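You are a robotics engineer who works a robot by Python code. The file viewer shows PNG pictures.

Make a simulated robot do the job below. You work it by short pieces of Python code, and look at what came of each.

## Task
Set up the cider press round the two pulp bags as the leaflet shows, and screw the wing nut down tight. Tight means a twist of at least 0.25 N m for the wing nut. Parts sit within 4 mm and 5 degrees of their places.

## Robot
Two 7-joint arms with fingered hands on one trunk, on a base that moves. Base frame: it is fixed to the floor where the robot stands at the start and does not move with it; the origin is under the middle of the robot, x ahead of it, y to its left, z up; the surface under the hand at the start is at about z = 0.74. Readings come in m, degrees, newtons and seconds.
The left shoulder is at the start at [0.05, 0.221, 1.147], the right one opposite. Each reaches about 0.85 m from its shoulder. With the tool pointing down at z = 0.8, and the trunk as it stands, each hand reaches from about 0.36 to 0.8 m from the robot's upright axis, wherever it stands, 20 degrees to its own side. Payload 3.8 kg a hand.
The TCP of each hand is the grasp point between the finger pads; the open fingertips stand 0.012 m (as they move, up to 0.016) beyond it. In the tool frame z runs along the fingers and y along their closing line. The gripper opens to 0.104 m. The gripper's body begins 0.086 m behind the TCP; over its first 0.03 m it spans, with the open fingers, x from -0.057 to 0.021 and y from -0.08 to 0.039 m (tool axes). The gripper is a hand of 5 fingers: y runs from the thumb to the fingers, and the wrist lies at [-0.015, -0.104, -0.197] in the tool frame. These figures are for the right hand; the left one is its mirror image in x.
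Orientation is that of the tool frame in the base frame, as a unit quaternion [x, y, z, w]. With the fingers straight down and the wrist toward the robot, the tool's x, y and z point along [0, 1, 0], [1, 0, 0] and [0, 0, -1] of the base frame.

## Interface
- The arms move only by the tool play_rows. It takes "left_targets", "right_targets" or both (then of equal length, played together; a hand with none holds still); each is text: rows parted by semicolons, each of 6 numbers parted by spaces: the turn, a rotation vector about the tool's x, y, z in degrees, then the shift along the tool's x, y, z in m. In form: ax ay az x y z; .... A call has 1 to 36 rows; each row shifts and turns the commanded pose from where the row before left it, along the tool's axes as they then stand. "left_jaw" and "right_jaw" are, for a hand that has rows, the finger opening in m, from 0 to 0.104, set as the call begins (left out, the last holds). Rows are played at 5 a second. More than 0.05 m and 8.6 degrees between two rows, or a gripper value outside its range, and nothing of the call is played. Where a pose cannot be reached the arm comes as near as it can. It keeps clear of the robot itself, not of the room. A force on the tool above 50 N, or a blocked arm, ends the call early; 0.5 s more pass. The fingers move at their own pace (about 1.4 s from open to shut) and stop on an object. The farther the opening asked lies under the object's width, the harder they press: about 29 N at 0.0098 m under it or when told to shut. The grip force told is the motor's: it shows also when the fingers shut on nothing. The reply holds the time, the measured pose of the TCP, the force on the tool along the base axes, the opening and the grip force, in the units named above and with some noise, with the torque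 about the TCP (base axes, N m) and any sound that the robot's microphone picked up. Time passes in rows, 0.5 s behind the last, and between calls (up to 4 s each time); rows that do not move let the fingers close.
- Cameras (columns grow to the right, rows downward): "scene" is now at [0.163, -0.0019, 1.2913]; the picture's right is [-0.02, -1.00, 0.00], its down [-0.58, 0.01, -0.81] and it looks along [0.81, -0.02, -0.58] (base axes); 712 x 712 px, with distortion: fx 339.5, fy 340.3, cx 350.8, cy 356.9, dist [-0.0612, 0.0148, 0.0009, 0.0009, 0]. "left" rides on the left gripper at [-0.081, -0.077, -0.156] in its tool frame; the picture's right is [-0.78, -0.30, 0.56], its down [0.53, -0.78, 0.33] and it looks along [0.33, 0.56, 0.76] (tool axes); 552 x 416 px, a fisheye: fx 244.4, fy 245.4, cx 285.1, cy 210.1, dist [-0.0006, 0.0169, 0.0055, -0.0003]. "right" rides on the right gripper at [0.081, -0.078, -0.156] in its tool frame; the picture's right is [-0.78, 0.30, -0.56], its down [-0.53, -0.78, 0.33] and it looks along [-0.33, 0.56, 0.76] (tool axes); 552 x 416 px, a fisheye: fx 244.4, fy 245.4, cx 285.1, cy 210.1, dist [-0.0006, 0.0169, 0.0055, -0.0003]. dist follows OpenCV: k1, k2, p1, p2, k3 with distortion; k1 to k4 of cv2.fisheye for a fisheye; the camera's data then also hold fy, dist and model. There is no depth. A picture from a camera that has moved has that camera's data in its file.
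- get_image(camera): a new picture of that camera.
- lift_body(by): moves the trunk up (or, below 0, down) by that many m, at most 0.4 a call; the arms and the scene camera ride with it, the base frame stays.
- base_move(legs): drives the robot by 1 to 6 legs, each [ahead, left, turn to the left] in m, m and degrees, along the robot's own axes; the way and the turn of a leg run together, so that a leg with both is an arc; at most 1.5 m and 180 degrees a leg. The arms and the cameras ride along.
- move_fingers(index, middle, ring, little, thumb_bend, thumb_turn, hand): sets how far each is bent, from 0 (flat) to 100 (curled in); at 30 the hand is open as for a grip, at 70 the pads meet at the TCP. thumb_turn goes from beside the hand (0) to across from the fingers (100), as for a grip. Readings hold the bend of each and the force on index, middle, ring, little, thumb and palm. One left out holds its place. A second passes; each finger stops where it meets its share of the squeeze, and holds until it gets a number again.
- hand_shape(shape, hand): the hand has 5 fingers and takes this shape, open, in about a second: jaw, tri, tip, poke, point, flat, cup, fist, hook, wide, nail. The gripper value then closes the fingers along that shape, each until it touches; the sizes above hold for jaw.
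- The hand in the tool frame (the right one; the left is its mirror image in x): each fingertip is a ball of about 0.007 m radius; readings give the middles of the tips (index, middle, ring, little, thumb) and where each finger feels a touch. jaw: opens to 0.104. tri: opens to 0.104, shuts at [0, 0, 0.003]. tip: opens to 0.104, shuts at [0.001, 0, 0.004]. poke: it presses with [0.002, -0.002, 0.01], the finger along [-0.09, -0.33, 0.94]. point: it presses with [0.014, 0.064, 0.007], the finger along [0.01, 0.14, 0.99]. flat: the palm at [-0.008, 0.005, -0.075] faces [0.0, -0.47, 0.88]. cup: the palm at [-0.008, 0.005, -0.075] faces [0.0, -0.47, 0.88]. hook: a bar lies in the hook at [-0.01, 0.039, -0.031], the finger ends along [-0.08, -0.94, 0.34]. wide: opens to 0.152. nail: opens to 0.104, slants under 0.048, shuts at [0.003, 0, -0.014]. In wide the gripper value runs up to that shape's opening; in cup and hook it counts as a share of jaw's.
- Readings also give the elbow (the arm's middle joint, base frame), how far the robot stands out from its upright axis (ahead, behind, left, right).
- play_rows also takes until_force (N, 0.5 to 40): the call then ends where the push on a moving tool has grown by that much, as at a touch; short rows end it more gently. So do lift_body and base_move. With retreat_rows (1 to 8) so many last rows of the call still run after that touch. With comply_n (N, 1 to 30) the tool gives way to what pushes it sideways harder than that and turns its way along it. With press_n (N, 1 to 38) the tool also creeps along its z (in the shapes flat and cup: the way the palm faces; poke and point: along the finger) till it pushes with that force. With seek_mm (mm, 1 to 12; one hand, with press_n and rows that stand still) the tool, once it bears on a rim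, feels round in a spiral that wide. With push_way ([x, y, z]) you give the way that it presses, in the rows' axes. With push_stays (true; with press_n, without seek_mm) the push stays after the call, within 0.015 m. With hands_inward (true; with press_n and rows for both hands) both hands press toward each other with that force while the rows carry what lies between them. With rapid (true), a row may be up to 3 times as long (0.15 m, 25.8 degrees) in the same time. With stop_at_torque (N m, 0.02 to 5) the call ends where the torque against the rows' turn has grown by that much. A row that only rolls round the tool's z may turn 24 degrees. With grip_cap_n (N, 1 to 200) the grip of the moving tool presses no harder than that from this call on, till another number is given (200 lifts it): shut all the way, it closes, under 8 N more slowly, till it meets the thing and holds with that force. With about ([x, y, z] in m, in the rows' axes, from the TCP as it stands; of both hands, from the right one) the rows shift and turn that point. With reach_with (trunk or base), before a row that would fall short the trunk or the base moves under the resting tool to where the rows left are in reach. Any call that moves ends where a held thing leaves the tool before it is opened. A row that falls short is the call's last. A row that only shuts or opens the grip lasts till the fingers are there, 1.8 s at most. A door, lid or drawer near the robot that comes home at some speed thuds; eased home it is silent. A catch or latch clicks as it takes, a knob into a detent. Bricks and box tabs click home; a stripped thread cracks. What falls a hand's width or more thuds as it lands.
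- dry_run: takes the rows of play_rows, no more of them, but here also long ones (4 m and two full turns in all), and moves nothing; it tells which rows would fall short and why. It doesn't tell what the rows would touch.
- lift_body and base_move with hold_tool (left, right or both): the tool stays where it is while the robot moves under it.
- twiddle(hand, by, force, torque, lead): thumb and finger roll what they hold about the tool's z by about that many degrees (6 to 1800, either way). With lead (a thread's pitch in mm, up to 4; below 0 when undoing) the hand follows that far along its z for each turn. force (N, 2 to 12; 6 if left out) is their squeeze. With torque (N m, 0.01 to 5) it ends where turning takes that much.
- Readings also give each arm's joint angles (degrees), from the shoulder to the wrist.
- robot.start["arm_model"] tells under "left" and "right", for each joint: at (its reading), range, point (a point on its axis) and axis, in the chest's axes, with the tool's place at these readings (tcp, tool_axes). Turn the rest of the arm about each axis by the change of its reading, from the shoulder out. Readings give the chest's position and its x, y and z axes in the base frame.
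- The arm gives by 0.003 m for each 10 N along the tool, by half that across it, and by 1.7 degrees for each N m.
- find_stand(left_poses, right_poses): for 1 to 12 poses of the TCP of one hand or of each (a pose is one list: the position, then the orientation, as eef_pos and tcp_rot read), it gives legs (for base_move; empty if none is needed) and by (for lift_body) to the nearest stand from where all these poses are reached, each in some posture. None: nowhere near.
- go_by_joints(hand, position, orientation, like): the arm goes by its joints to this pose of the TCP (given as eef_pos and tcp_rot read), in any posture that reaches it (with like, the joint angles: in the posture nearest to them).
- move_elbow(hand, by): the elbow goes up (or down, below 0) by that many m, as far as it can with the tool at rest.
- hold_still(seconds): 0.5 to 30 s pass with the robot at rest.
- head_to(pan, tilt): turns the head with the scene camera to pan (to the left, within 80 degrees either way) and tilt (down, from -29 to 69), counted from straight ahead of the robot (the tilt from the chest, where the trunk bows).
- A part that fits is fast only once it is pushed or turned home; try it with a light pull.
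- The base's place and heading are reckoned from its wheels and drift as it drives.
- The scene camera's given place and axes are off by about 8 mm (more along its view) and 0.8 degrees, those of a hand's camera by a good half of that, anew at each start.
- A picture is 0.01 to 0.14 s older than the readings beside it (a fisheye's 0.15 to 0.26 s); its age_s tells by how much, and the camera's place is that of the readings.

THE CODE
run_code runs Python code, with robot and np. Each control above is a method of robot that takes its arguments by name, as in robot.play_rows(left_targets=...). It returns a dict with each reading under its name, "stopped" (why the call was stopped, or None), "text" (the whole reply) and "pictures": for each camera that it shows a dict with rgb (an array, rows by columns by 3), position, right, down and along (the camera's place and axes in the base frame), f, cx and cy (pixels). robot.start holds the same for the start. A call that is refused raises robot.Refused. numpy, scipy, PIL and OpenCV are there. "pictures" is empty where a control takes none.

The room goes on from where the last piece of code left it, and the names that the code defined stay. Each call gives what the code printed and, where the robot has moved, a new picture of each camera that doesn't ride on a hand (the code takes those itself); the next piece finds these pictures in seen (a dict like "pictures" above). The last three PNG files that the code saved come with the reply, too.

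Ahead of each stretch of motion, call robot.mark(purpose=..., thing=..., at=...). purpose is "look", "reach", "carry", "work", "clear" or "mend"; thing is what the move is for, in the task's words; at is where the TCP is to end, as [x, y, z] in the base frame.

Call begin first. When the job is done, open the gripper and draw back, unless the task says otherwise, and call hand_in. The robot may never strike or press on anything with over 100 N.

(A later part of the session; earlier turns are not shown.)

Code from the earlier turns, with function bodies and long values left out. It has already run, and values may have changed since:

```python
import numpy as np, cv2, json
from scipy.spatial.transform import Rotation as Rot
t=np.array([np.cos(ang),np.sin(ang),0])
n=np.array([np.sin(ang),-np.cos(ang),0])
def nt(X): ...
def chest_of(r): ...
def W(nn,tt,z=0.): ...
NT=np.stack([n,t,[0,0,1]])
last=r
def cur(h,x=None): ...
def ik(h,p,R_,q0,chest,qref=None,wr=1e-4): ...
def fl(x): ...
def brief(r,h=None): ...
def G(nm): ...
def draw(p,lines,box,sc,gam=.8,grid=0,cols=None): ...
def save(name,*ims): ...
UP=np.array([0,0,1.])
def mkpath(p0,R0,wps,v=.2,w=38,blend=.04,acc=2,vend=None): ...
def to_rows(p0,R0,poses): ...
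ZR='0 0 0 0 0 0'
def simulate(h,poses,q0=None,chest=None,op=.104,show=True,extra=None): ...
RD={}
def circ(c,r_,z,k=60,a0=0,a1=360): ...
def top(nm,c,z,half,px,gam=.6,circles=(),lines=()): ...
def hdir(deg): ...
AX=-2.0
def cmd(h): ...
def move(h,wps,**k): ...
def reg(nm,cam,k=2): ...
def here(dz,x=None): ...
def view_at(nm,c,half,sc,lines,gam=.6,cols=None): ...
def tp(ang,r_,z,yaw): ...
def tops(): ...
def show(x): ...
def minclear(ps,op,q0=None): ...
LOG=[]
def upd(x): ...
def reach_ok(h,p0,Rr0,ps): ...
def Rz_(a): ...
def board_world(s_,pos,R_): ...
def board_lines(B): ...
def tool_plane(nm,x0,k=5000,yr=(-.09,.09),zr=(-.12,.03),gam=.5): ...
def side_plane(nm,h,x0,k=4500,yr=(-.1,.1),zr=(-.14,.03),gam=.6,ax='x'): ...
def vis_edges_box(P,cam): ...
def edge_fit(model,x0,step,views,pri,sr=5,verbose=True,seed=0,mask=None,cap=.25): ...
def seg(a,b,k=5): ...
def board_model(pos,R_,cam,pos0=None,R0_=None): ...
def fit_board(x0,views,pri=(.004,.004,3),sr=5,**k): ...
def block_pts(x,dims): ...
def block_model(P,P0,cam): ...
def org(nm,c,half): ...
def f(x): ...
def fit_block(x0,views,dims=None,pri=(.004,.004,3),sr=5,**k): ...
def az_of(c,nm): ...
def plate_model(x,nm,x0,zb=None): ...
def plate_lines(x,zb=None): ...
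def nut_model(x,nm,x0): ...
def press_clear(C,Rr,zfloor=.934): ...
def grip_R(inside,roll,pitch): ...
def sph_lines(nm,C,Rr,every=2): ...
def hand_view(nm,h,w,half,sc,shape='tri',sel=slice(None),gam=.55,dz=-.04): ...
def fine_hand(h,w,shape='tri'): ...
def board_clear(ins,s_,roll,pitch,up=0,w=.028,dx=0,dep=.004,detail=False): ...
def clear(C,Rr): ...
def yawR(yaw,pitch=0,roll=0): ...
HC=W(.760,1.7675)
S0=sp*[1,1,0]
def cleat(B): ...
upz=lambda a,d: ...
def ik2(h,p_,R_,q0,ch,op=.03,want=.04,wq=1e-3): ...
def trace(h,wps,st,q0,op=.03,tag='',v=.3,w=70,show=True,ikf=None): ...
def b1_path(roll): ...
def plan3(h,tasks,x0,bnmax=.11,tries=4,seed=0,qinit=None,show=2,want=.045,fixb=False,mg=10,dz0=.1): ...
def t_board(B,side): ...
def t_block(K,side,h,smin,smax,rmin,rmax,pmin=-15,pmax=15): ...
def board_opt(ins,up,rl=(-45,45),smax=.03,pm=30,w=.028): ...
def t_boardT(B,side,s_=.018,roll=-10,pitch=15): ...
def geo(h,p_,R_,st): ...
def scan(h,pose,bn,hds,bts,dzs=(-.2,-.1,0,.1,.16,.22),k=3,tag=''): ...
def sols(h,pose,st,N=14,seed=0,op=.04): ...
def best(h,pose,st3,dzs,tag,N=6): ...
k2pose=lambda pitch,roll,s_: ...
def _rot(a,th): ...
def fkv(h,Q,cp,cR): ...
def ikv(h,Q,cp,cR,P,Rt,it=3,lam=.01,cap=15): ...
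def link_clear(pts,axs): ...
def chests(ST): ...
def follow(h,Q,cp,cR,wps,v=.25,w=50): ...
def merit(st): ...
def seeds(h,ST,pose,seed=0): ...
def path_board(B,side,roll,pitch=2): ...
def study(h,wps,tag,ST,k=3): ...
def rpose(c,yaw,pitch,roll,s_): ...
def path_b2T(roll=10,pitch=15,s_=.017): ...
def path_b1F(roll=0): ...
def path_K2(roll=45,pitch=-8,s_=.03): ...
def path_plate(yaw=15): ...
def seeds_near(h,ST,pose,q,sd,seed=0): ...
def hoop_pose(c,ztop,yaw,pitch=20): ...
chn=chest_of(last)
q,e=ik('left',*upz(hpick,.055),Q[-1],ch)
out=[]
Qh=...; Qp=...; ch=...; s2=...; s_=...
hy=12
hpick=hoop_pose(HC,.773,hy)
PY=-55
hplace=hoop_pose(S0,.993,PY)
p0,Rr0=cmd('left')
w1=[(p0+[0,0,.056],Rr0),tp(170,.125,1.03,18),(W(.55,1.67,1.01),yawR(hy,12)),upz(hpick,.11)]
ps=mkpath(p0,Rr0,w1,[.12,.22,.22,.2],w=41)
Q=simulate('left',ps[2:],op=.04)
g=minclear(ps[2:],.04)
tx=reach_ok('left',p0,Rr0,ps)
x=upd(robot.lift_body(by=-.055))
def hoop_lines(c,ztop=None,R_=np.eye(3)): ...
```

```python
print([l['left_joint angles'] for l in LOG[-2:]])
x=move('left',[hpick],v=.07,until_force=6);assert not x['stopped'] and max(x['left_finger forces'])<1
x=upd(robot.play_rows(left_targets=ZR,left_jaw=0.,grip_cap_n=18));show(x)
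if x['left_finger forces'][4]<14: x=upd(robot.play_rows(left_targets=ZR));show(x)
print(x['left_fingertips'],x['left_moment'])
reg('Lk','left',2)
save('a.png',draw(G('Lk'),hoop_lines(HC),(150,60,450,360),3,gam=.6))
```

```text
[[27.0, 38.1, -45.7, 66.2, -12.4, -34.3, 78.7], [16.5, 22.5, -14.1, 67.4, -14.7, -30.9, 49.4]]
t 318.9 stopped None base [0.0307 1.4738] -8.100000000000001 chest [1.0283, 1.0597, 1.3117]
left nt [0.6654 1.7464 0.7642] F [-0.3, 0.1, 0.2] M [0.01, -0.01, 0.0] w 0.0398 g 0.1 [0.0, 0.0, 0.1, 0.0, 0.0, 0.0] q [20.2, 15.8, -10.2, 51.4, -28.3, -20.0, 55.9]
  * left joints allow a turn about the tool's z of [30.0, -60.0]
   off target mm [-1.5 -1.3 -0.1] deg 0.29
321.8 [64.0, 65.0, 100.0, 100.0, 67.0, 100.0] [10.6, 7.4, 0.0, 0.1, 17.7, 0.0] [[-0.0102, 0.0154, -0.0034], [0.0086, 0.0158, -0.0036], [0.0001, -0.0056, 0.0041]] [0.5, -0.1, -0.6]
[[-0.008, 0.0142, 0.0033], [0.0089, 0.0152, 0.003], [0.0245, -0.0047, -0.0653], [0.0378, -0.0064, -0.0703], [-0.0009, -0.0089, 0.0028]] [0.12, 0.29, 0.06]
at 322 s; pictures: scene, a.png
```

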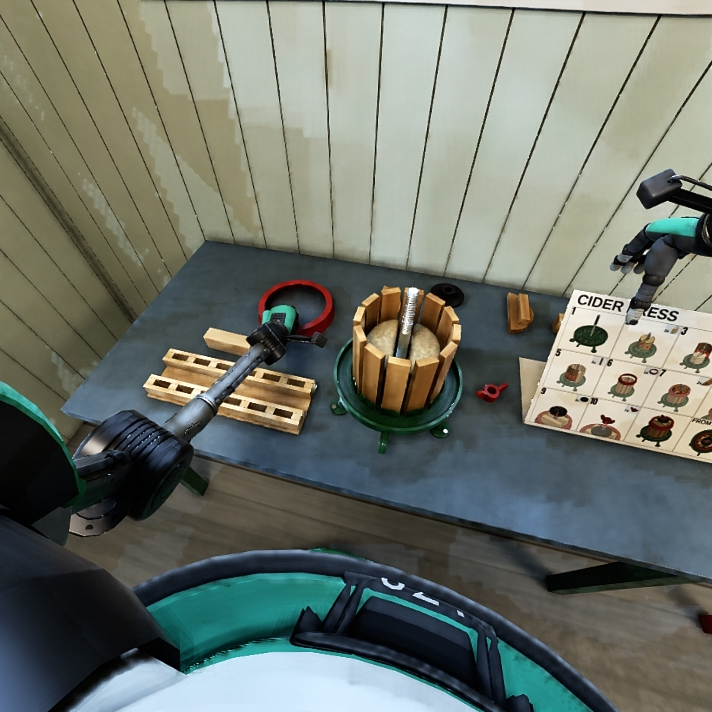

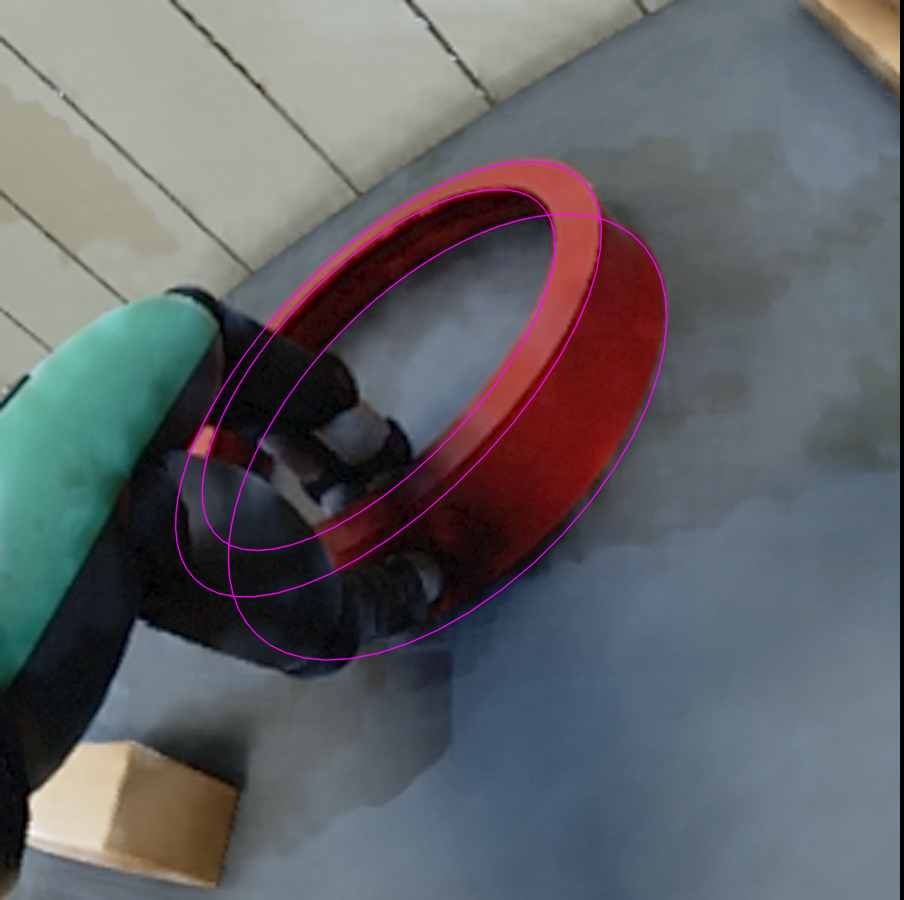

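```python
pt,Rt=cur('left');TH=(Rt.T@(HC+hdir(hy)*.001+[0,0,.773]-pt),Rt.T)
robot.mark(purpose='carry',thing='hoop',at=fl(hplace[0]))
p0,Rr0=cmd('left');x=move('left',[(p0+[0,0,.05],Rr0)],v=.06,still=2);show(x)
reg('Lk','left',2);reg('Pk','scene',3)
def hoop_model(c,R_,cam,c0,R0_):
    cl=R0_.T@(cam-c0);o=np.zeros(3);d=nt(cl);az=np.degrees(np.arctan2(d[1],d[0]));out=[(circ(o,.1009,0,49),1.),(circ(o,.0843,0,49),1.)]
    if np.hypot(d[0],d[1])>.13: out.append((circ(o,.1061,-.0338,21,az-65,az+65),1.))
    return [(l@R_.T+c,w_) for l,w_ in out]
def fit_hoop(TH,views,pri=(.003,.003,.003,2,2),sr=6):
    pt,Rt=cur('left',RD[views[0]]);c0=pt+Rt@TH[0];R0_=Rt@TH[1]
    def mk(x): Q=Rot.from_rotvec(np.radians(x[3]*n+x[4]*t)).as_matrix();return pt+Q@(c0-pt)+x[0]*n+x[1]*t+x[2]*UP,Q@R0_
    def msk(nm,q):
        im=G(nm)['rgb'];u,v=int(q[0]),int(q[1]);pa=im[max(0,v-3):v+4,max(0,u-3):u+4].reshape(-1,3).astype(int);return len(pa) and ((pa[:,0]>pa[:,1]*1.7+10).any())
    x=edge_fit(lambda x,nm,x0:hoop_model(*mk(x),G(nm)['position'],c0,R0_),np.zeros(5),[.001]*3+[.5]*2,views,pri,sr,mask=msk);c,R_=mk(x)
    print('hoop top centre',nt(c).round(4),'axis',(NT@R_[:,2]).round(3));return (Rt.T@(c-pt),Rt.T@R_)
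def held_hoop(nm,TH): pt,Rt=cur('left',RD[nm]);c=pt+Rt@TH[0];return hoop_lines(c,c[2],Rt@TH[1])
TH1=fit_hoop(TH,['Lk','Pk'],pri=(.003,.003,.003,4,4),sr=10);TH1=fit_hoop(TH1,['Lk','Pk'],sr=4)
save('a.png',draw(G('Lk'),held_hoop('Lk',TH1),(150,60,450,360),2.5,gam=.6),view_at('Pk',HC+[0,0,.8],55,6,held_hoop('Pk',TH1)))
```

```text
t 324.5 stopped None base [0.0307 1.4738] -8.100000000000001 chest [1.0274, 1.0586, 1.3125]
left nt [0.6662 1.7471 0.8151] F [-0.6, -0.1, -5.1] M [0.3, 0.42, 0.02] w 0.014 g 17.8 [11.8, 13.9, 0.1, 0.0, 23.1, 0.0] q [16.3, 21.3, -13.0, 66.7, -16.1, -30.4, 48.9]
  * left_mean force [-0.05, 0.25, -5.65]
  * left_touch [[-0.0094, 0.0144, -0.0022], [0.0079, 0.0162, -0.0012], None, None, [0.0008, -0.0065, 0.0044]]
  * right_mean force [-0.09, -0.12, 0.02]
  * left joints allow a turn about the tool's z of [30.0, -90.0]
   off target mm [-0.4 -0.4  0.5] deg 0.13
324.5 [63.0, 62.0, 100.0, 100.0, 66.0, 100.0] [11.8, 13.9, 0.1, 0.0, 23.1, 0.0] [[-0.0094, 0.0144, -0.0022], [0.0079, 0.0162, -0.0012], [0.0008, -0.0065, 0.0044]] [-0.6, -0.1, -5.1]
edge_fit ['Lk', 'Pk'] [ 0.0018 -0.0015  0.0017  6.0818 10.2841] score 40.4 of 155
hoop top centre [0.7623 1.7664 0.8114] axis [ 0.172 -0.112  0.979]
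edge_fit ['Lk', 'Pk'] [ 0.0009 -0.0051 -0.0004 -1.8294  1.034 ] score 89.3 of 252
hoop top centre [0.7632 1.7611 0.8087] axis [ 0.19  -0.081  0.979]
at 325 s; pictures: scene, a.png
```

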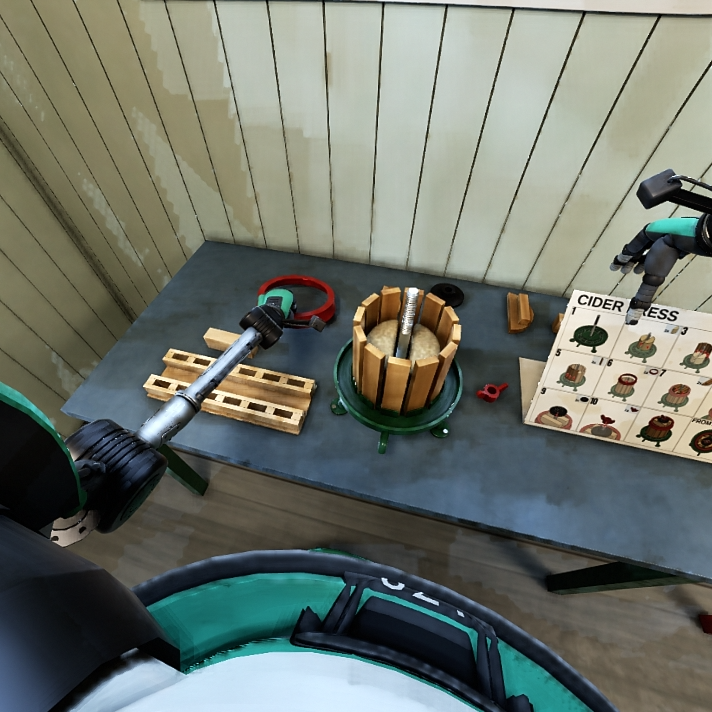

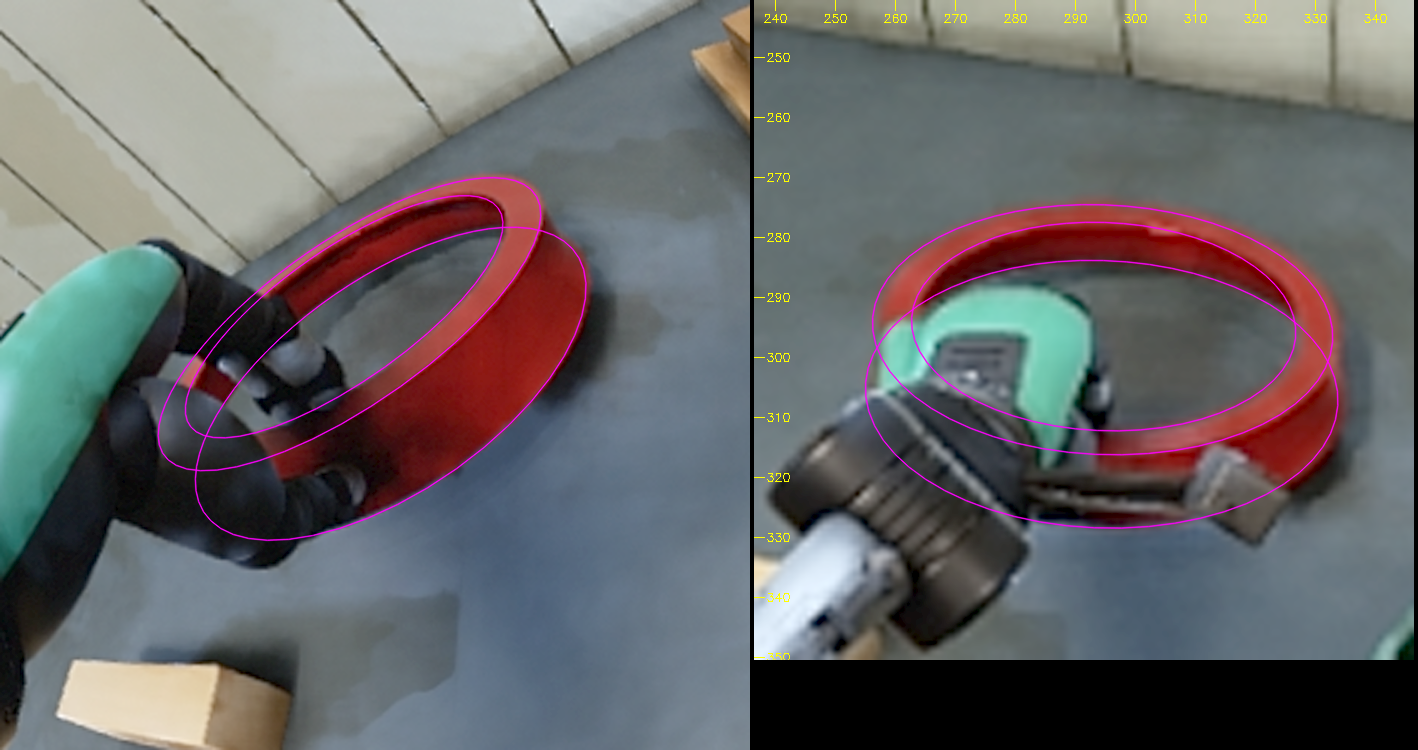

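```python
x=upd(robot.play_rows(left_targets=ZR+';'+ZR,grip_cap_n=28));show(x);print(x['left_moment'],x['left_grip_force'])
reg('Lk','left',2);reg('Pk','scene',2);TH2=fit_hoop(TH1,['Lk','Pk'],pri=(.003,.003,.003,3,3),sr=8);TH2=fit_hoop(TH2,['Lk','Pk'],sr=4)
x=upd(robot.hold_still(seconds=1.));show(x);print(x['left_moment'],x['left_grip_force'])
reg('Lk','left',2);reg('Pk','scene',2);TH3=fit_hoop(TH2,['Lk','Pk'],pri=(.003,.003,.003,3,3),sr=8);TH3=fit_hoop(TH3,['Lk','Pk'],sr=4)
save('a.png',draw(G('Lk'),held_hoop('Lk',TH3),(150,60,450,360),2.5,gam=.6),view_at('Pk',HC+[0,0,.8],55,6,held_hoop('Pk',TH3)))
```

```text
325.3 [64.0, 67.0, 100.0, 100.0, 67.0, 100.0] [17.1, 13.4, 0.1, 0.0, 28.1, 0.1] [[-0.0082, 0.0147, -0.0014], [0.0106, 0.0144, -0.004], [-0.0011, -0.0057, 0.0038]] [0.3, 0.1, -5.0]
[0.26, 0.48, 0.03] 28.6
edge_fit ['Lk', 'Pk'] [-0.0022  0.0063  0.0028  1.4343 -4.1468] score 80.9 of 248
hoop top centre [0.7616 1.7674 0.8181] axis [ 0.121 -0.104  0.987]
edge_fit ['Lk', 'Pk'] [-0.0006 -0.0008  0.0001 -0.9177 -0.2408] score 91.7 of 264
hoop top centre [0.761  1.7667 0.8183] axis [ 0.117 -0.088  0.989]
326.3 [68.0, 68.0, 100.0, 100.0, 67.0, 100.0] [14.5, 15.5, 0.0, 0.1, 27.9, 0.0] [[-0.0081, 0.0119, -0.004], [0.0066, 0.0235, -0.0083], [0.005, -0.003, 0.0023]] [-0.1, -0.7, -6.3]
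[0.43, 0.33, -0.01] 27.4
edge_fit ['Lk', 'Pk'] [ 0.0018 -0.0024 -0.0003 -1.1892 -1.7886] score 47.8 of 186
hoop top centre [0.7624 1.7646 0.8206] axis [ 0.085 -0.071  0.994]
edge_fit ['Lk', 'Pk'] [ 0.0015 -0.0012  0.0001  1.0518  0.244 ] score 51.3 of 199
hoop top centre [0.7639 1.7633 0.8206] axis [ 0.089 -0.09   0.992]
at 326 s; pictures: scene, a.png
```

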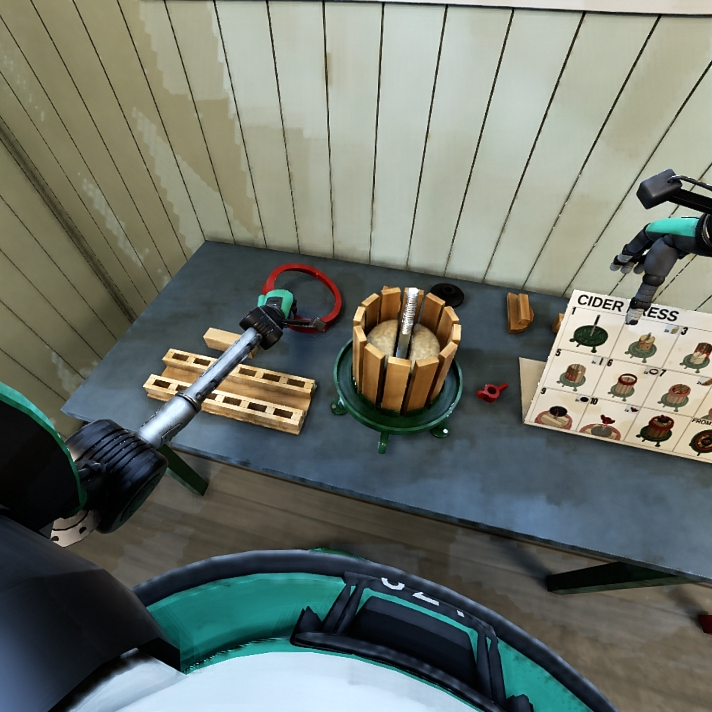

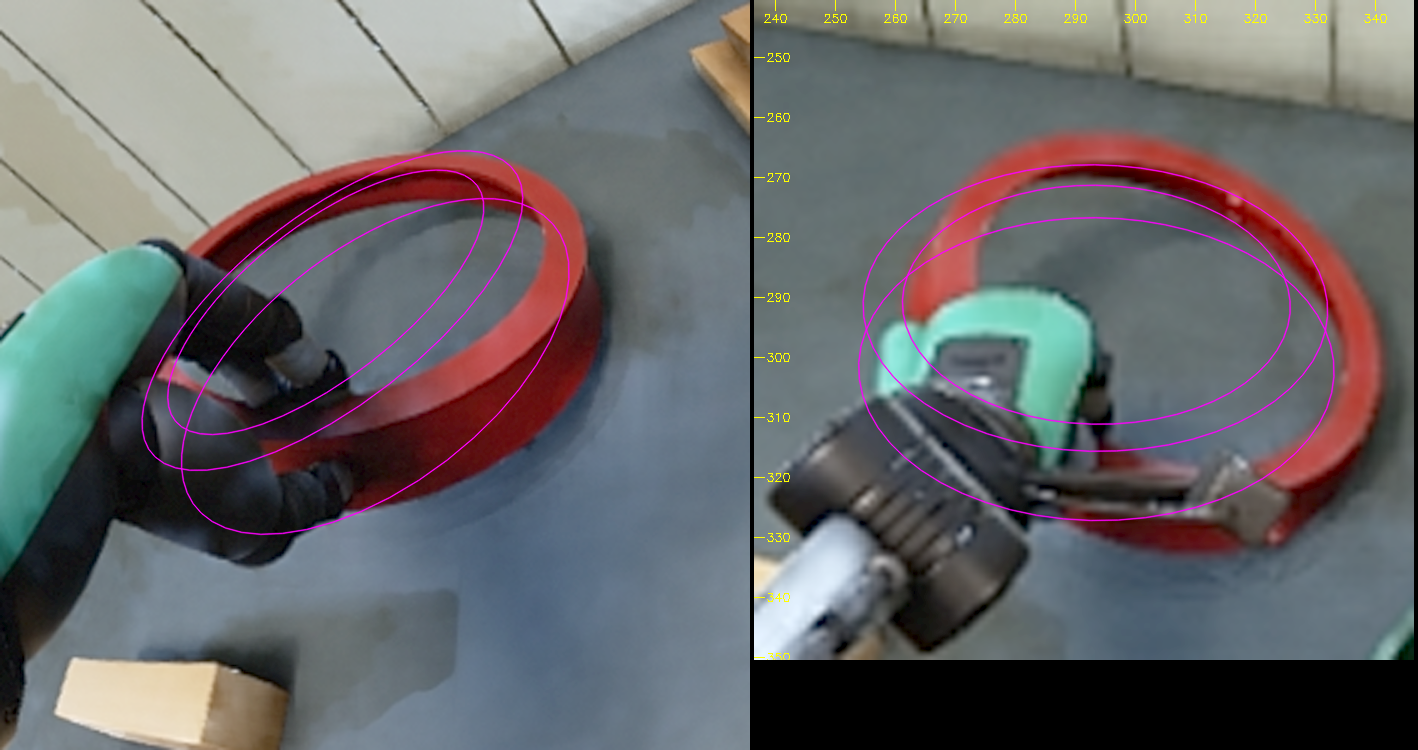

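```python
robot.mark(purpose='mend',thing='hoop',at=fl(cur('left')[0]))
x=upd(robot.play_rows(left_targets=';'.join([ZR]*4),grip_cap_n=18));show(x);print(x['left_moment'],x['left_grip_force'],x['left_fingertips'],x.get('left_mean force'))
reg('Lk','left',2);reg('Pk','scene',2)
save('a.png',draw(G('Lk'),held_hoop('Lk',TH3),(150,60,450,360),2.5,gam=.6),view_at('Pk',HC+[0,0,.8],55,6,held_hoop('Pk',TH3)))
```

```text
327.5 [63.0, 69.0, 100.0, 100.0, 67.0, 100.0] [13.9, 11.1, 0.0, 0.1, 21.4, 0.0] [[-0.0102, 0.015, -0.003], [0.009, 0.0194, -0.0068], [-0.0018, -0.0041, 0.0044]] [-0.3, 0.8, -5.5]
[0.31, 0.44, -0.01] 18.5 [[-0.0099, 0.0144, 0.0044], [0.0085, 0.0111, 0.0015], [0.0248, -0.0042, -0.0663], [0.0362, -0.0046, -0.0708], [-0.0029, -0.0084, 0.0018]] [0.17, -0.04, -5.36]
at 328 s; pictures: scene, a.png
```

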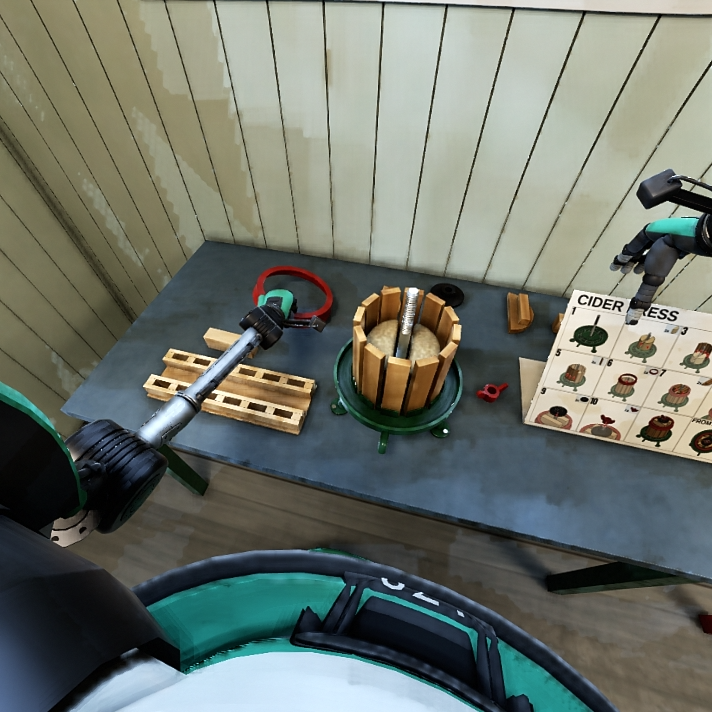

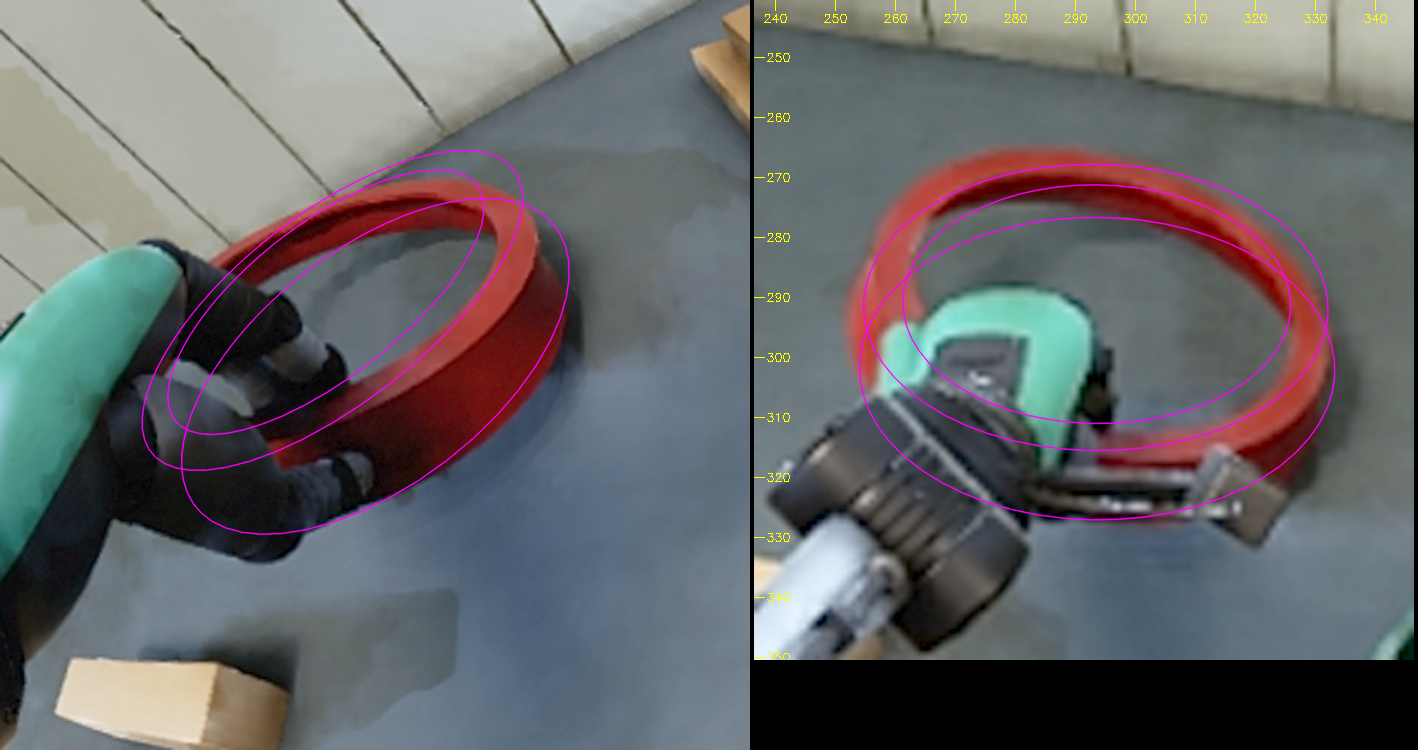

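```python
def rot_TH(TH,rn,rt):
    pt,Rt=cur('left');Q=Rt.T@Rot.from_rotvec(np.radians(rn*n+rt*t)).as_matrix()@Rt;return (Q@TH[0],Q@TH[1])
def refit_hoop(TH,big=True):
    if big: TH=fit_hoop(TH,['Lk','Pk'],pri=(.006,.006,.005,6,5),sr=14);TH=fit_hoop(TH,['Lk','Pk'],pri=(.004,.004,.004,4,4),sr=8)
    return fit_hoop(TH,['Lk','Pk'],sr=4)
TH4=refit_hoop(rot_TH(TH3,12,2));a=draw(G('Lk'),held_hoop('Lk',TH4),(150,60,450,360),2,gam=.6)
x=upd(robot.hold_still(seconds=1.));show(x);print(x['left_moment'],x['left_grip_force'])
reg('Lk','left',2);reg('Pk','scene',2)
save('a.png',a,draw(G('Lk'),held_hoop('Lk',TH4),(150,60,450,360),2,gam=.6),view_at('Pk',HC+[0,0,.8],55,5,held_hoop('Pk',TH4)))
```

```text
edge_fit ['Lk', 'Pk'] [0.0015 0.001  0.0002 0.5116 0.3242] score 96.3 of 260
hoop top centre [0.7659 1.7628 0.8204] axis [ 0.128 -0.298  0.946]
edge_fit ['Lk', 'Pk'] [0. 0. 0. 0. 0.] score 95.1 of 255
hoop top centre [0.7659 1.7628 0.8204] axis [ 0.128 -0.298  0.946]
edge_fit ['Lk', 'Pk'] [0. 0. 0. 0. 0.] score 95.1 of 255
hoop top centre [0.7659 1.7628 0.8204] axis [ 0.128 -0.298  0.946]
328.5 [63.0, 68.0, 100.0, 100.0, 67.0, 100.0] [13.8, 10.6, 0.0, 0.0, 20.7, 0.1] [[-0.0097, 0.0146, -0.0016], [0.0084, 0.0202, -0.0063], [-0.0013, -0.0056, 0.0032]] [-0.5, 0.8, -5.8]
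[0.28, 0.45, -0.01] 18.0
at 329 s; pictures: scene, a.png
```

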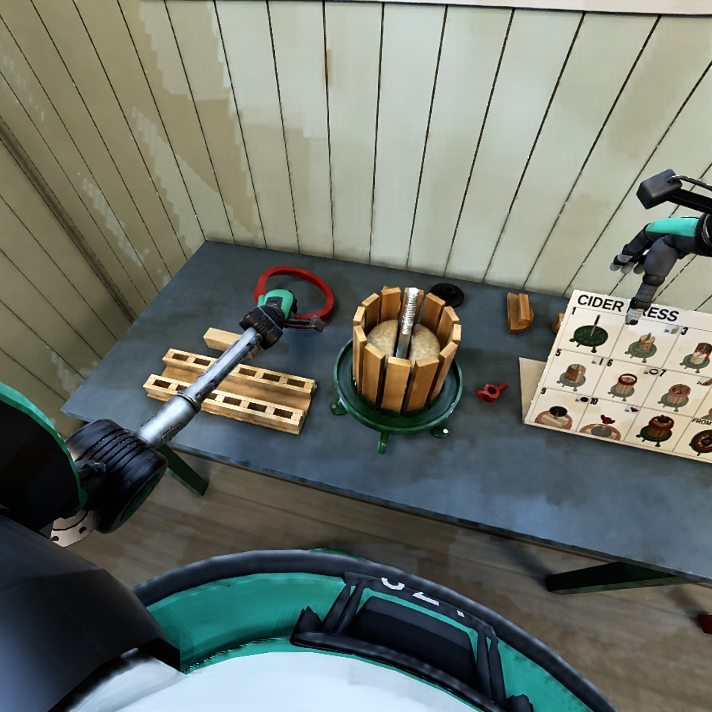

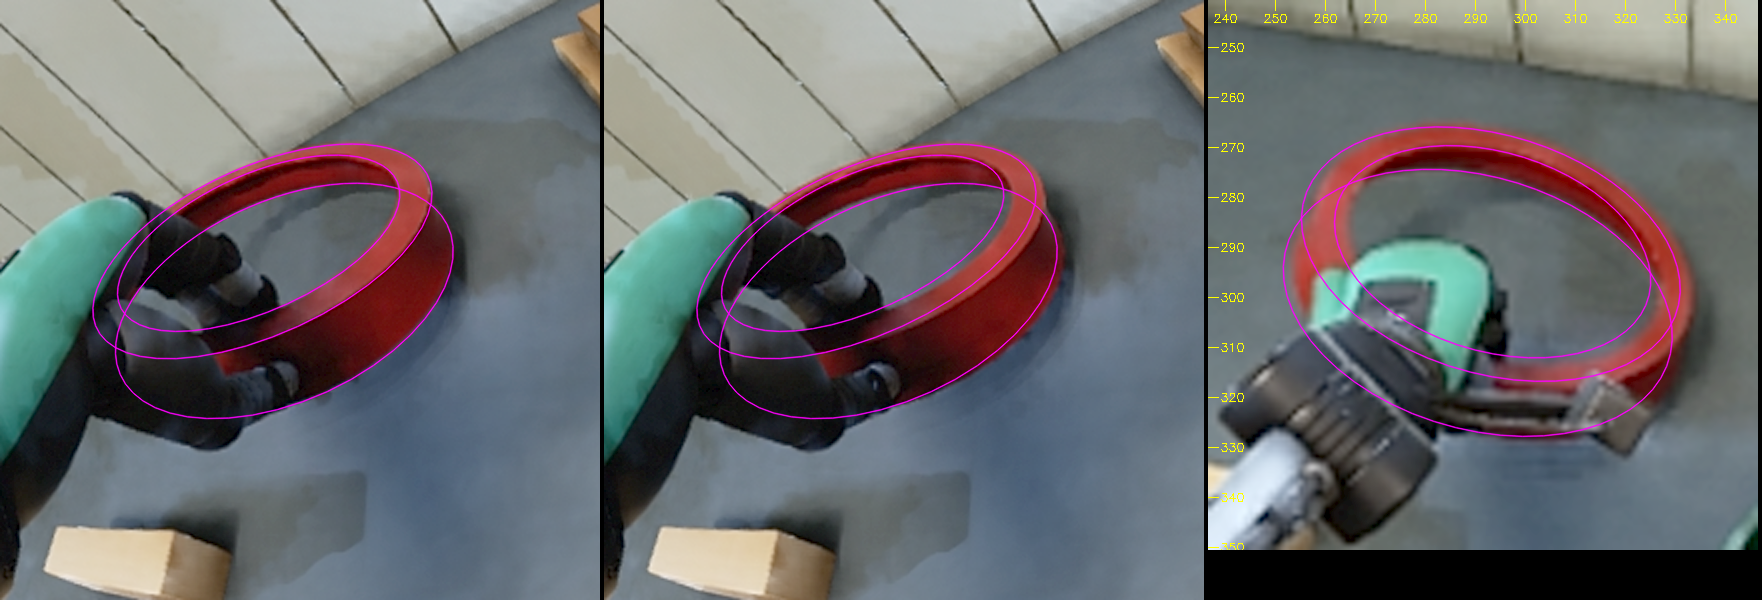

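```python
TH4=refit_hoop(TH4,False)
def in_hoop(TH,P): q=(np.array(P)-TH[0])@TH[1];return np.stack([np.hypot(q[:,0],q[:,1]),q[:,2]],1).round(4)
print('touch r,z',in_hoop(TH4,[last['left_touch'][i] for i in (0,1,4)]),'tips',in_hoop(TH4,last['left_fingertips']))
def hoop_tool(TH,c,yaw,droop=0):
    """tool pose that puts the hoop's top centre at c, the grip on the side opposite to yaw, the far side down by droop"""
    ax=TH[1][:,2];f_=TH[0]-ax*(TH[0]@ax);f_/=np.linalg.norm(f_);A=np.stack([f_,np.cross(ax,f_),ax],1)
    R_=Rz_(yaw)@Rot.from_euler('y',droop,degrees=True).as_matrix()@A.T;return c-R_@TH[0],R_
chn=chest_of(last);p0,Rr0=cmd('left')
for py in (-20,-35,-50,-65):
    wps=[(p0,Rr0),hoop_tool(TH4,HC+[0,0,.93],5,3),hoop_tool(TH4,W(.68,1.66,1.105),py/2,3),hoop_tool(TH4,S0+[0,0,1.11],py,3),hoop_tool(TH4,S0+[0,0,.995],py,3)]
    Qp,s2=follow('left',np.array([last['left_joint angles']]),chn[0][None],chn[1][None],wps);print(py,Qp.round(),{k:v.round(3) for k,v in s2.items()})
```

```text
edge_fit ['Lk', 'Pk'] [ 0.     -0.0045 -0.0016  1.5423 -0.2344] score 93.2 of 251
hoop top centre [0.7658 1.7584 0.8193] axis [ 0.126 -0.324  0.938]
touch r,z [[ 0.0861 -0.0033]
 [ 0.0848 -0.0034]
 [ 0.1028 -0.0178]] tips [[ 0.0839 -0.0085]
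 [ 0.088  -0.0138]
 [ 0.138   0.0337]
 [ 0.1447  0.0336]
 [ 0.105  -0.0173]]
-20 [[ -2.  40. -30. 130.   4. -50.  57.]] {'err': array([0.]), 'leaf': array([0.533]), 'press': array([0.128]), 'table': array([0.165]), 'mg': array([4.561]), 'dq': array([18.793])}
-35 [[  2.  51. -26. 124.  35. -36.  34.]] {'err': array([0.]), 'leaf': array([0.55]), 'press': array([0.127]), 'table': array([0.163]), 'mg': array([11.2]), 'dq': array([18.285])}
-50 [[ 12.  56. -30. 112.  77. -33.  -5.]] {'err': array([0.]), 'leaf': array([0.549]), 'press': array([0.126]), 'table': array([0.162]), 'mg': array([23.324]), 'dq': array([17.801])}
-65 [[ 21.  50. -30.  97. 100. -50. -35.]] {'err': array([0.]), 'leaf': array([0.551]), 'press': array([0.128]), 'table': array([0.164]), 'mg': array([38.368]), 'dq': array([22.737])}
at 329 s; pictures: scene
```

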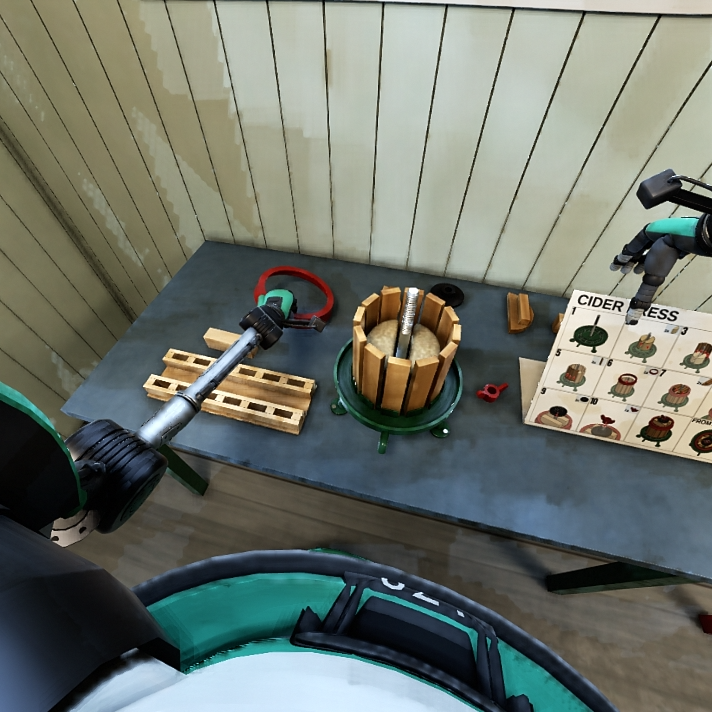

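```python
import inspect
print(TH4, TH)
print(brief(last) )
```

```text
(array([-0.01  ,  0.095 ,  0.0293]), array([[ 0.5123,  0.7874, -0.3427],
       [ 0.8439, -0.3876,  0.371 ],
       [ 0.1593, -0.4793, -0.8631]])) (array([0.0008, 0.0936, 0.0243]), array([[ 0.5279,  0.8493, -0.0042],
       [ 0.8007, -0.496 ,  0.336 ],
       [ 0.2832, -0.1807, -0.9419]]))
t 328.5 stopped None base [0.0307 1.4738] -8.100000000000001 chest [1.0274, 1.0587, 1.3125]
left nt [0.6666 1.7474 0.8145] F [-0.5, 0.8, -5.8] M [0.28, 0.45, -0.01] w 0.0115 g 18.0 [13.8, 10.6, 0.0, 0.0, 20.7, 0.1] q [16.3, 21.3, -13.0, 66.6, -16.2, -30.3, 49.0]
right nt [0.5617 1.1644 1.1047] F [-0.1, -0.2, -0.4] M [0.03, 0.01, -0.01] w 0.1038 g 0.2 [0.0, 0.0, 0.1, 0.0, 0.1, 0.0] q [38.6, 20.2, -11.7, 98.2, 20.2, -94.2, 13.8]
  * left_mean force [0.04, -0.05, -5.24]
  * left_touch [[-0.0097, 0.0146, -0.0016], [0.0084, 0.0202, -0.0063], None, None, [-0.0013, -0.0056, 0.0032]]
  * right_mean force [-0.16, -0.29, 0.09]
None
at 329 s; pictures: none, as the robot has not moved
```

```python
reg('Lk','left');reg('Pk','scene')
TH5=refit_hoop(TH4,False)
a=draw(G('Lk'),held_hoop('Lk',TH5),(0,0,552,416),2);b=draw(G('Pk'),held_hoop('Lk',TH5),(0,100,712,650),1.5)
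save(a,'a.png') if False else None
```

```text
edge_fit ['Lk', 'Pk'] [ 0.0005  0.0001 -0.0008  0.0183 -0.1757] score 102.0 of 272
hoop top centre [0.7663 1.7585 0.8189] axis [ 0.123 -0.324  0.938]
at 329 s; pictures: none, as the robot has not moved
```

```python
save('a.png',a,b)
TH4=TH5
py=-60
wps=[hoop_tool(TH4,HC*[1,1,0]+[0,0,.93],5,3),hoop_tool(TH4,W(.68,1.66,1.105),py/2,3),hoop_tool(TH4,S0*[1,1,0]+[0,0,1.11],py,3)]
print(HC,S0,nt(HC),nt(S0))
for p_,R_ in wps: print(nt(p_).round(3),(NT@R_).round(2).T)
pc,Rc=cmd('left')
ps=mkpath(pc,Rc,wps,.12,25)
print(len(ps),reach_ok('left',pc,Rc,ps))
# hoop low point vs things along the path
for p_,R_ in ps:
    c=p_+R_@TH4[0];Rh=R_@TH4[1]
    L=np.vstack(hoop_lines(c,c[2],Rh))
    d=np.hypot(*(L-S0)[:,:2].T)
    print(nt(c).round(3),'tilt',round(np.degrees(np.arccos(Rh[2,2])),1),'low',L[:,2].min().round(3),'near axis',d.min().round(3))
```

```text
[1.7745 0.7435 0.    ] [1.4169 0.6706 0.    ] [0.76   1.7675 0.    ] [0.5534 1.4667 0.    ]
[0.66  1.759 0.922] [[-0.16  0.93 -0.34]
 [ 0.91  0.27  0.32]
 [ 0.39 -0.26 -0.88]]
[0.593 1.71  1.097] [[ 0.4   0.85 -0.34]
 [ 0.9  -0.3   0.32]
 [ 0.17 -0.43 -0.88]]
[0.503 1.553 1.102] [[ 0.77  0.53 -0.34]
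 [ 0.63 -0.71  0.32]
 [-0.07 -0.46 -0.88]]
23 every row is in reach
left fingertips at the last pose, as now bent (base frame): [[1.43, 0.753, 1.107], [1.448, 0.754, 1.102], [1.489, 0.787, 1.151], [1.502, 0.786, 1.151], [1.439, 0.774, 1.099]]
[0.766 1.759 0.825] tilt 19.1 low 0.759 near axis 0.262
[0.765 1.76  0.842] tilt 16.2 low 0.78 near axis 0.262
[0.764 1.762 0.865] tilt 12.2 low 0.81 near axis 0.261
[0.762 1.764 0.889] tilt 8.2 low 0.84 near axis 0.259
[0.761 1.766 0.912] tilt 4.7 low 0.87 near axis 0.258
[0.757 1.762 0.935] tilt 3.2 low 0.895 near axis 0.252
[0.75  1.751 0.956] tilt 3.0 low 0.917 near axis 0.239
[0.742 1.738 0.977] tilt 3.0 low 0.938 near axis 0.224
[0.733 1.725 0.998] tilt 3.0 low 0.958 near axis 0.208
[0.724 1.712 1.019] tilt 3.0 low 0.979 near axis 0.192
[0.714 1.699 1.04 ] tilt 3.0 low 1.0 near axis 0.176
[0.704 1.686 1.06 ] tilt 3.0 low 1.021 near axis 0.16
[0.693 1.674 1.081] tilt 3.0 low 1.042 near axis 0.143
[0.681 1.659 1.098] tilt 3.0 low 1.058 near axis 0.124
[0.667 1.637 1.105] tilt 3.0 low 1.066 near axis 0.099
[0.652 1.612 1.106] tilt 3.0 low 1.067 near axis 0.07
[0.636 1.587 1.107] tilt 3.0 low 1.068 near axis 0.04
[0.62  1.562 1.107] tilt 3.0 low 1.068 near axis 0.011
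[0.604 1.538 1.108] tilt 3.0 low 1.069 near axis 0.004
[0.587 1.513 1.109] tilt 3.0 low 1.069 near axis 0.027
[0.57  1.49  1.109] tilt 3.0 low 1.07 near axis 0.056
[0.558 1.473 1.11 ] tilt 3.0 low 1.071 near axis 0.076
[0.553 1.467 1.11 ] tilt 3.0 low 1.071 near axis 0.084
at 329 s; pictures: scene
```

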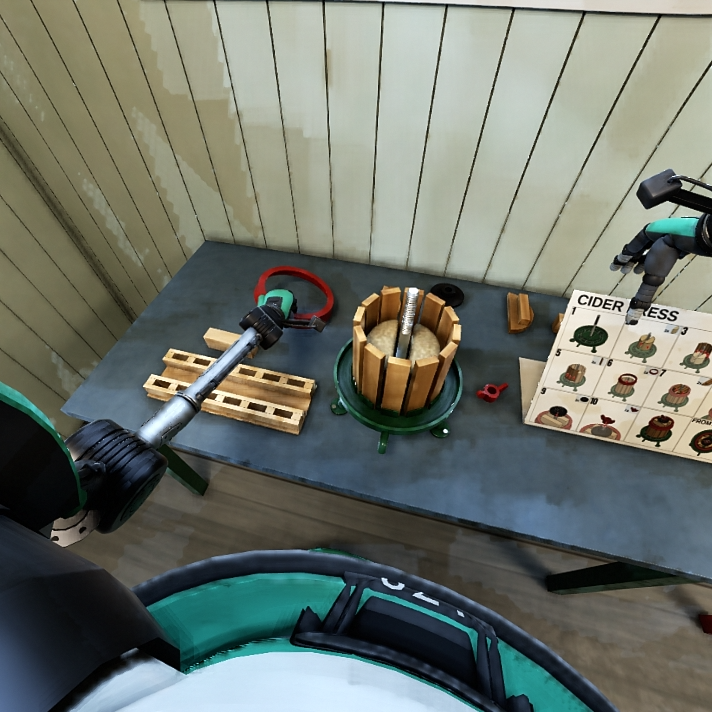

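```python
import os
print(os.getcwd(),[f for f in os.listdir('.') if f.endswith('png')][:20])
a=draw(G('Lk'),held_hoop('Lk',TH4),(0,0,552,416),2);b=draw(G('Pk'),held_hoop('Lk',TH4),(220,230,400,370),5)
save('hoop_ov.png',a,b)
```

```text
/workdir/runs/start0 ['a.png', 'c.png', 'b.png']
at 329 s; pictures: none, as the robot has not moved
```

View /workdir/runs/start0/hoop_ov.png

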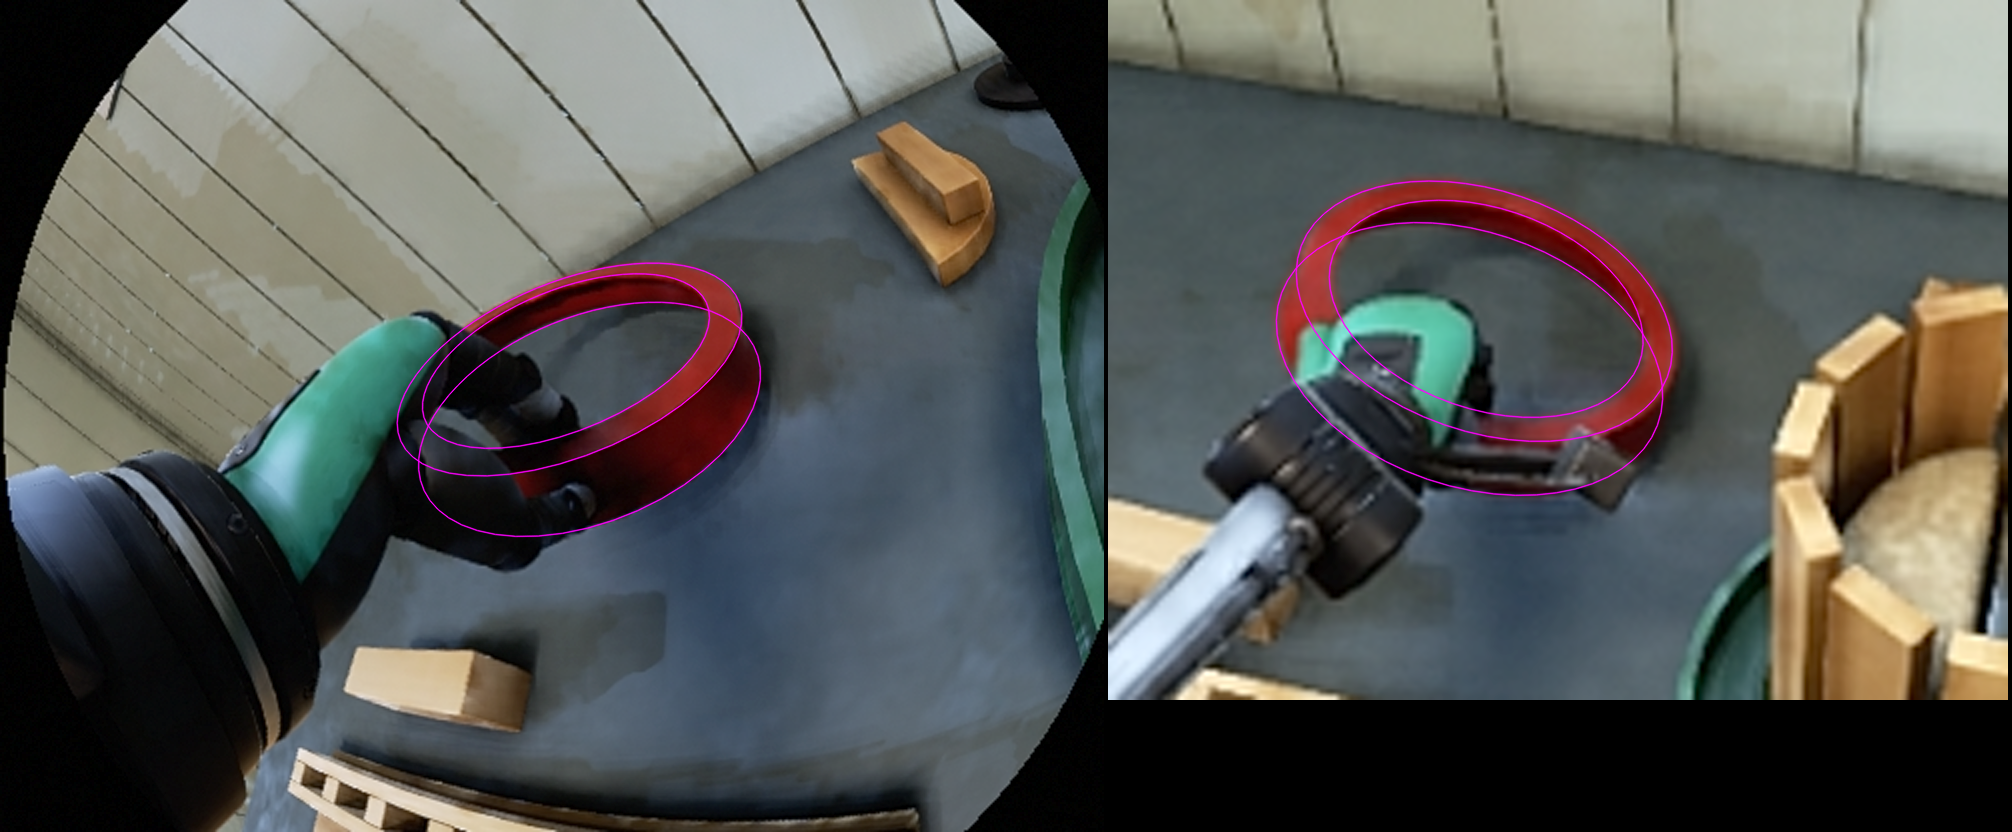

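```python
robot.mark(purpose='carry',thing='hoop',at=[float(v) for v in hoop_tool(TH4,S0*[1,1,0]+[0,0,.997],py,0)[0]])
move('left',wps[:1],v=.1,w=18,still=1)
reg('Lk','left');reg('Pk','scene')
TH5=refit_hoop(TH4,True)
a=draw(G('Lk'),held_hoop('Lk',TH5),(0,0,552,416),2);b=draw(G('Pk'),held_hoop('Lk',TH5),(200,180,420,370),4)
save('a.png',a,b)
print(np.degrees(Rot.from_matrix(TH5[1]@TH4[1].T).as_rotvec()).round(1), in_hoop(TH5,last['left_fingertips']))
```

```text
t 330.6 stopped None base [0.0307 1.4738] -8.100000000000001 chest [1.0274, 1.0586, 1.3125]
left nt [0.6612 1.7581 0.9217] F [0.2, 0.4, -5.2] M [0.19, 0.47, 0.01] w 0.0117 g 18.3 [15.6, 6.4, 0.0, 0.0, 18.5, 0.0] q [10.4, 38.2, -11.1, 85.6, 20.9, -31.8, 44.8]
  * left_touch [[-0.0092, 0.0163, -0.0016], [0.0088, 0.0151, -0.0063], None, None, [-0.001, -0.0085, 0.0078]]
  * left joints allow a turn about the tool's z of [20.0, -150.0]
   off target mm [ 0.9 -0.7 -0.8] deg 0.31
edge_fit ['Lk', 'Pk'] [-0.0022  0.0148 -0.001  -7.1643  0.8946] score 46.7 of 145
hoop top centre [0.7588 1.7828 0.9254] axis [0.068 0.133 0.989]
edge_fit ['Lk', 'Pk'] [-0.0029  0.0084 -0.0029  2.8858  2.4955] score 65.3 of 188
hoop top centre [0.7559 1.7911 0.9194] axis [0.111 0.083 0.99 ]
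edge_fit ['Lk', 'Pk'] [ 0.0005  0.0005 -0.0005  1.386   0.2603] score 93.7 of 254
hoop top centre [0.7564 1.7916 0.9193] axis [0.116 0.059 0.992]
[ 3.8 -1.6 -2.3] [[ 0.087  -0.0065]
 [ 0.0896 -0.0108]
 [ 0.1339  0.0362]
 [ 0.1386  0.0364]
 [ 0.1097 -0.0155]]
at 331 s; pictures: scene, a.png
```

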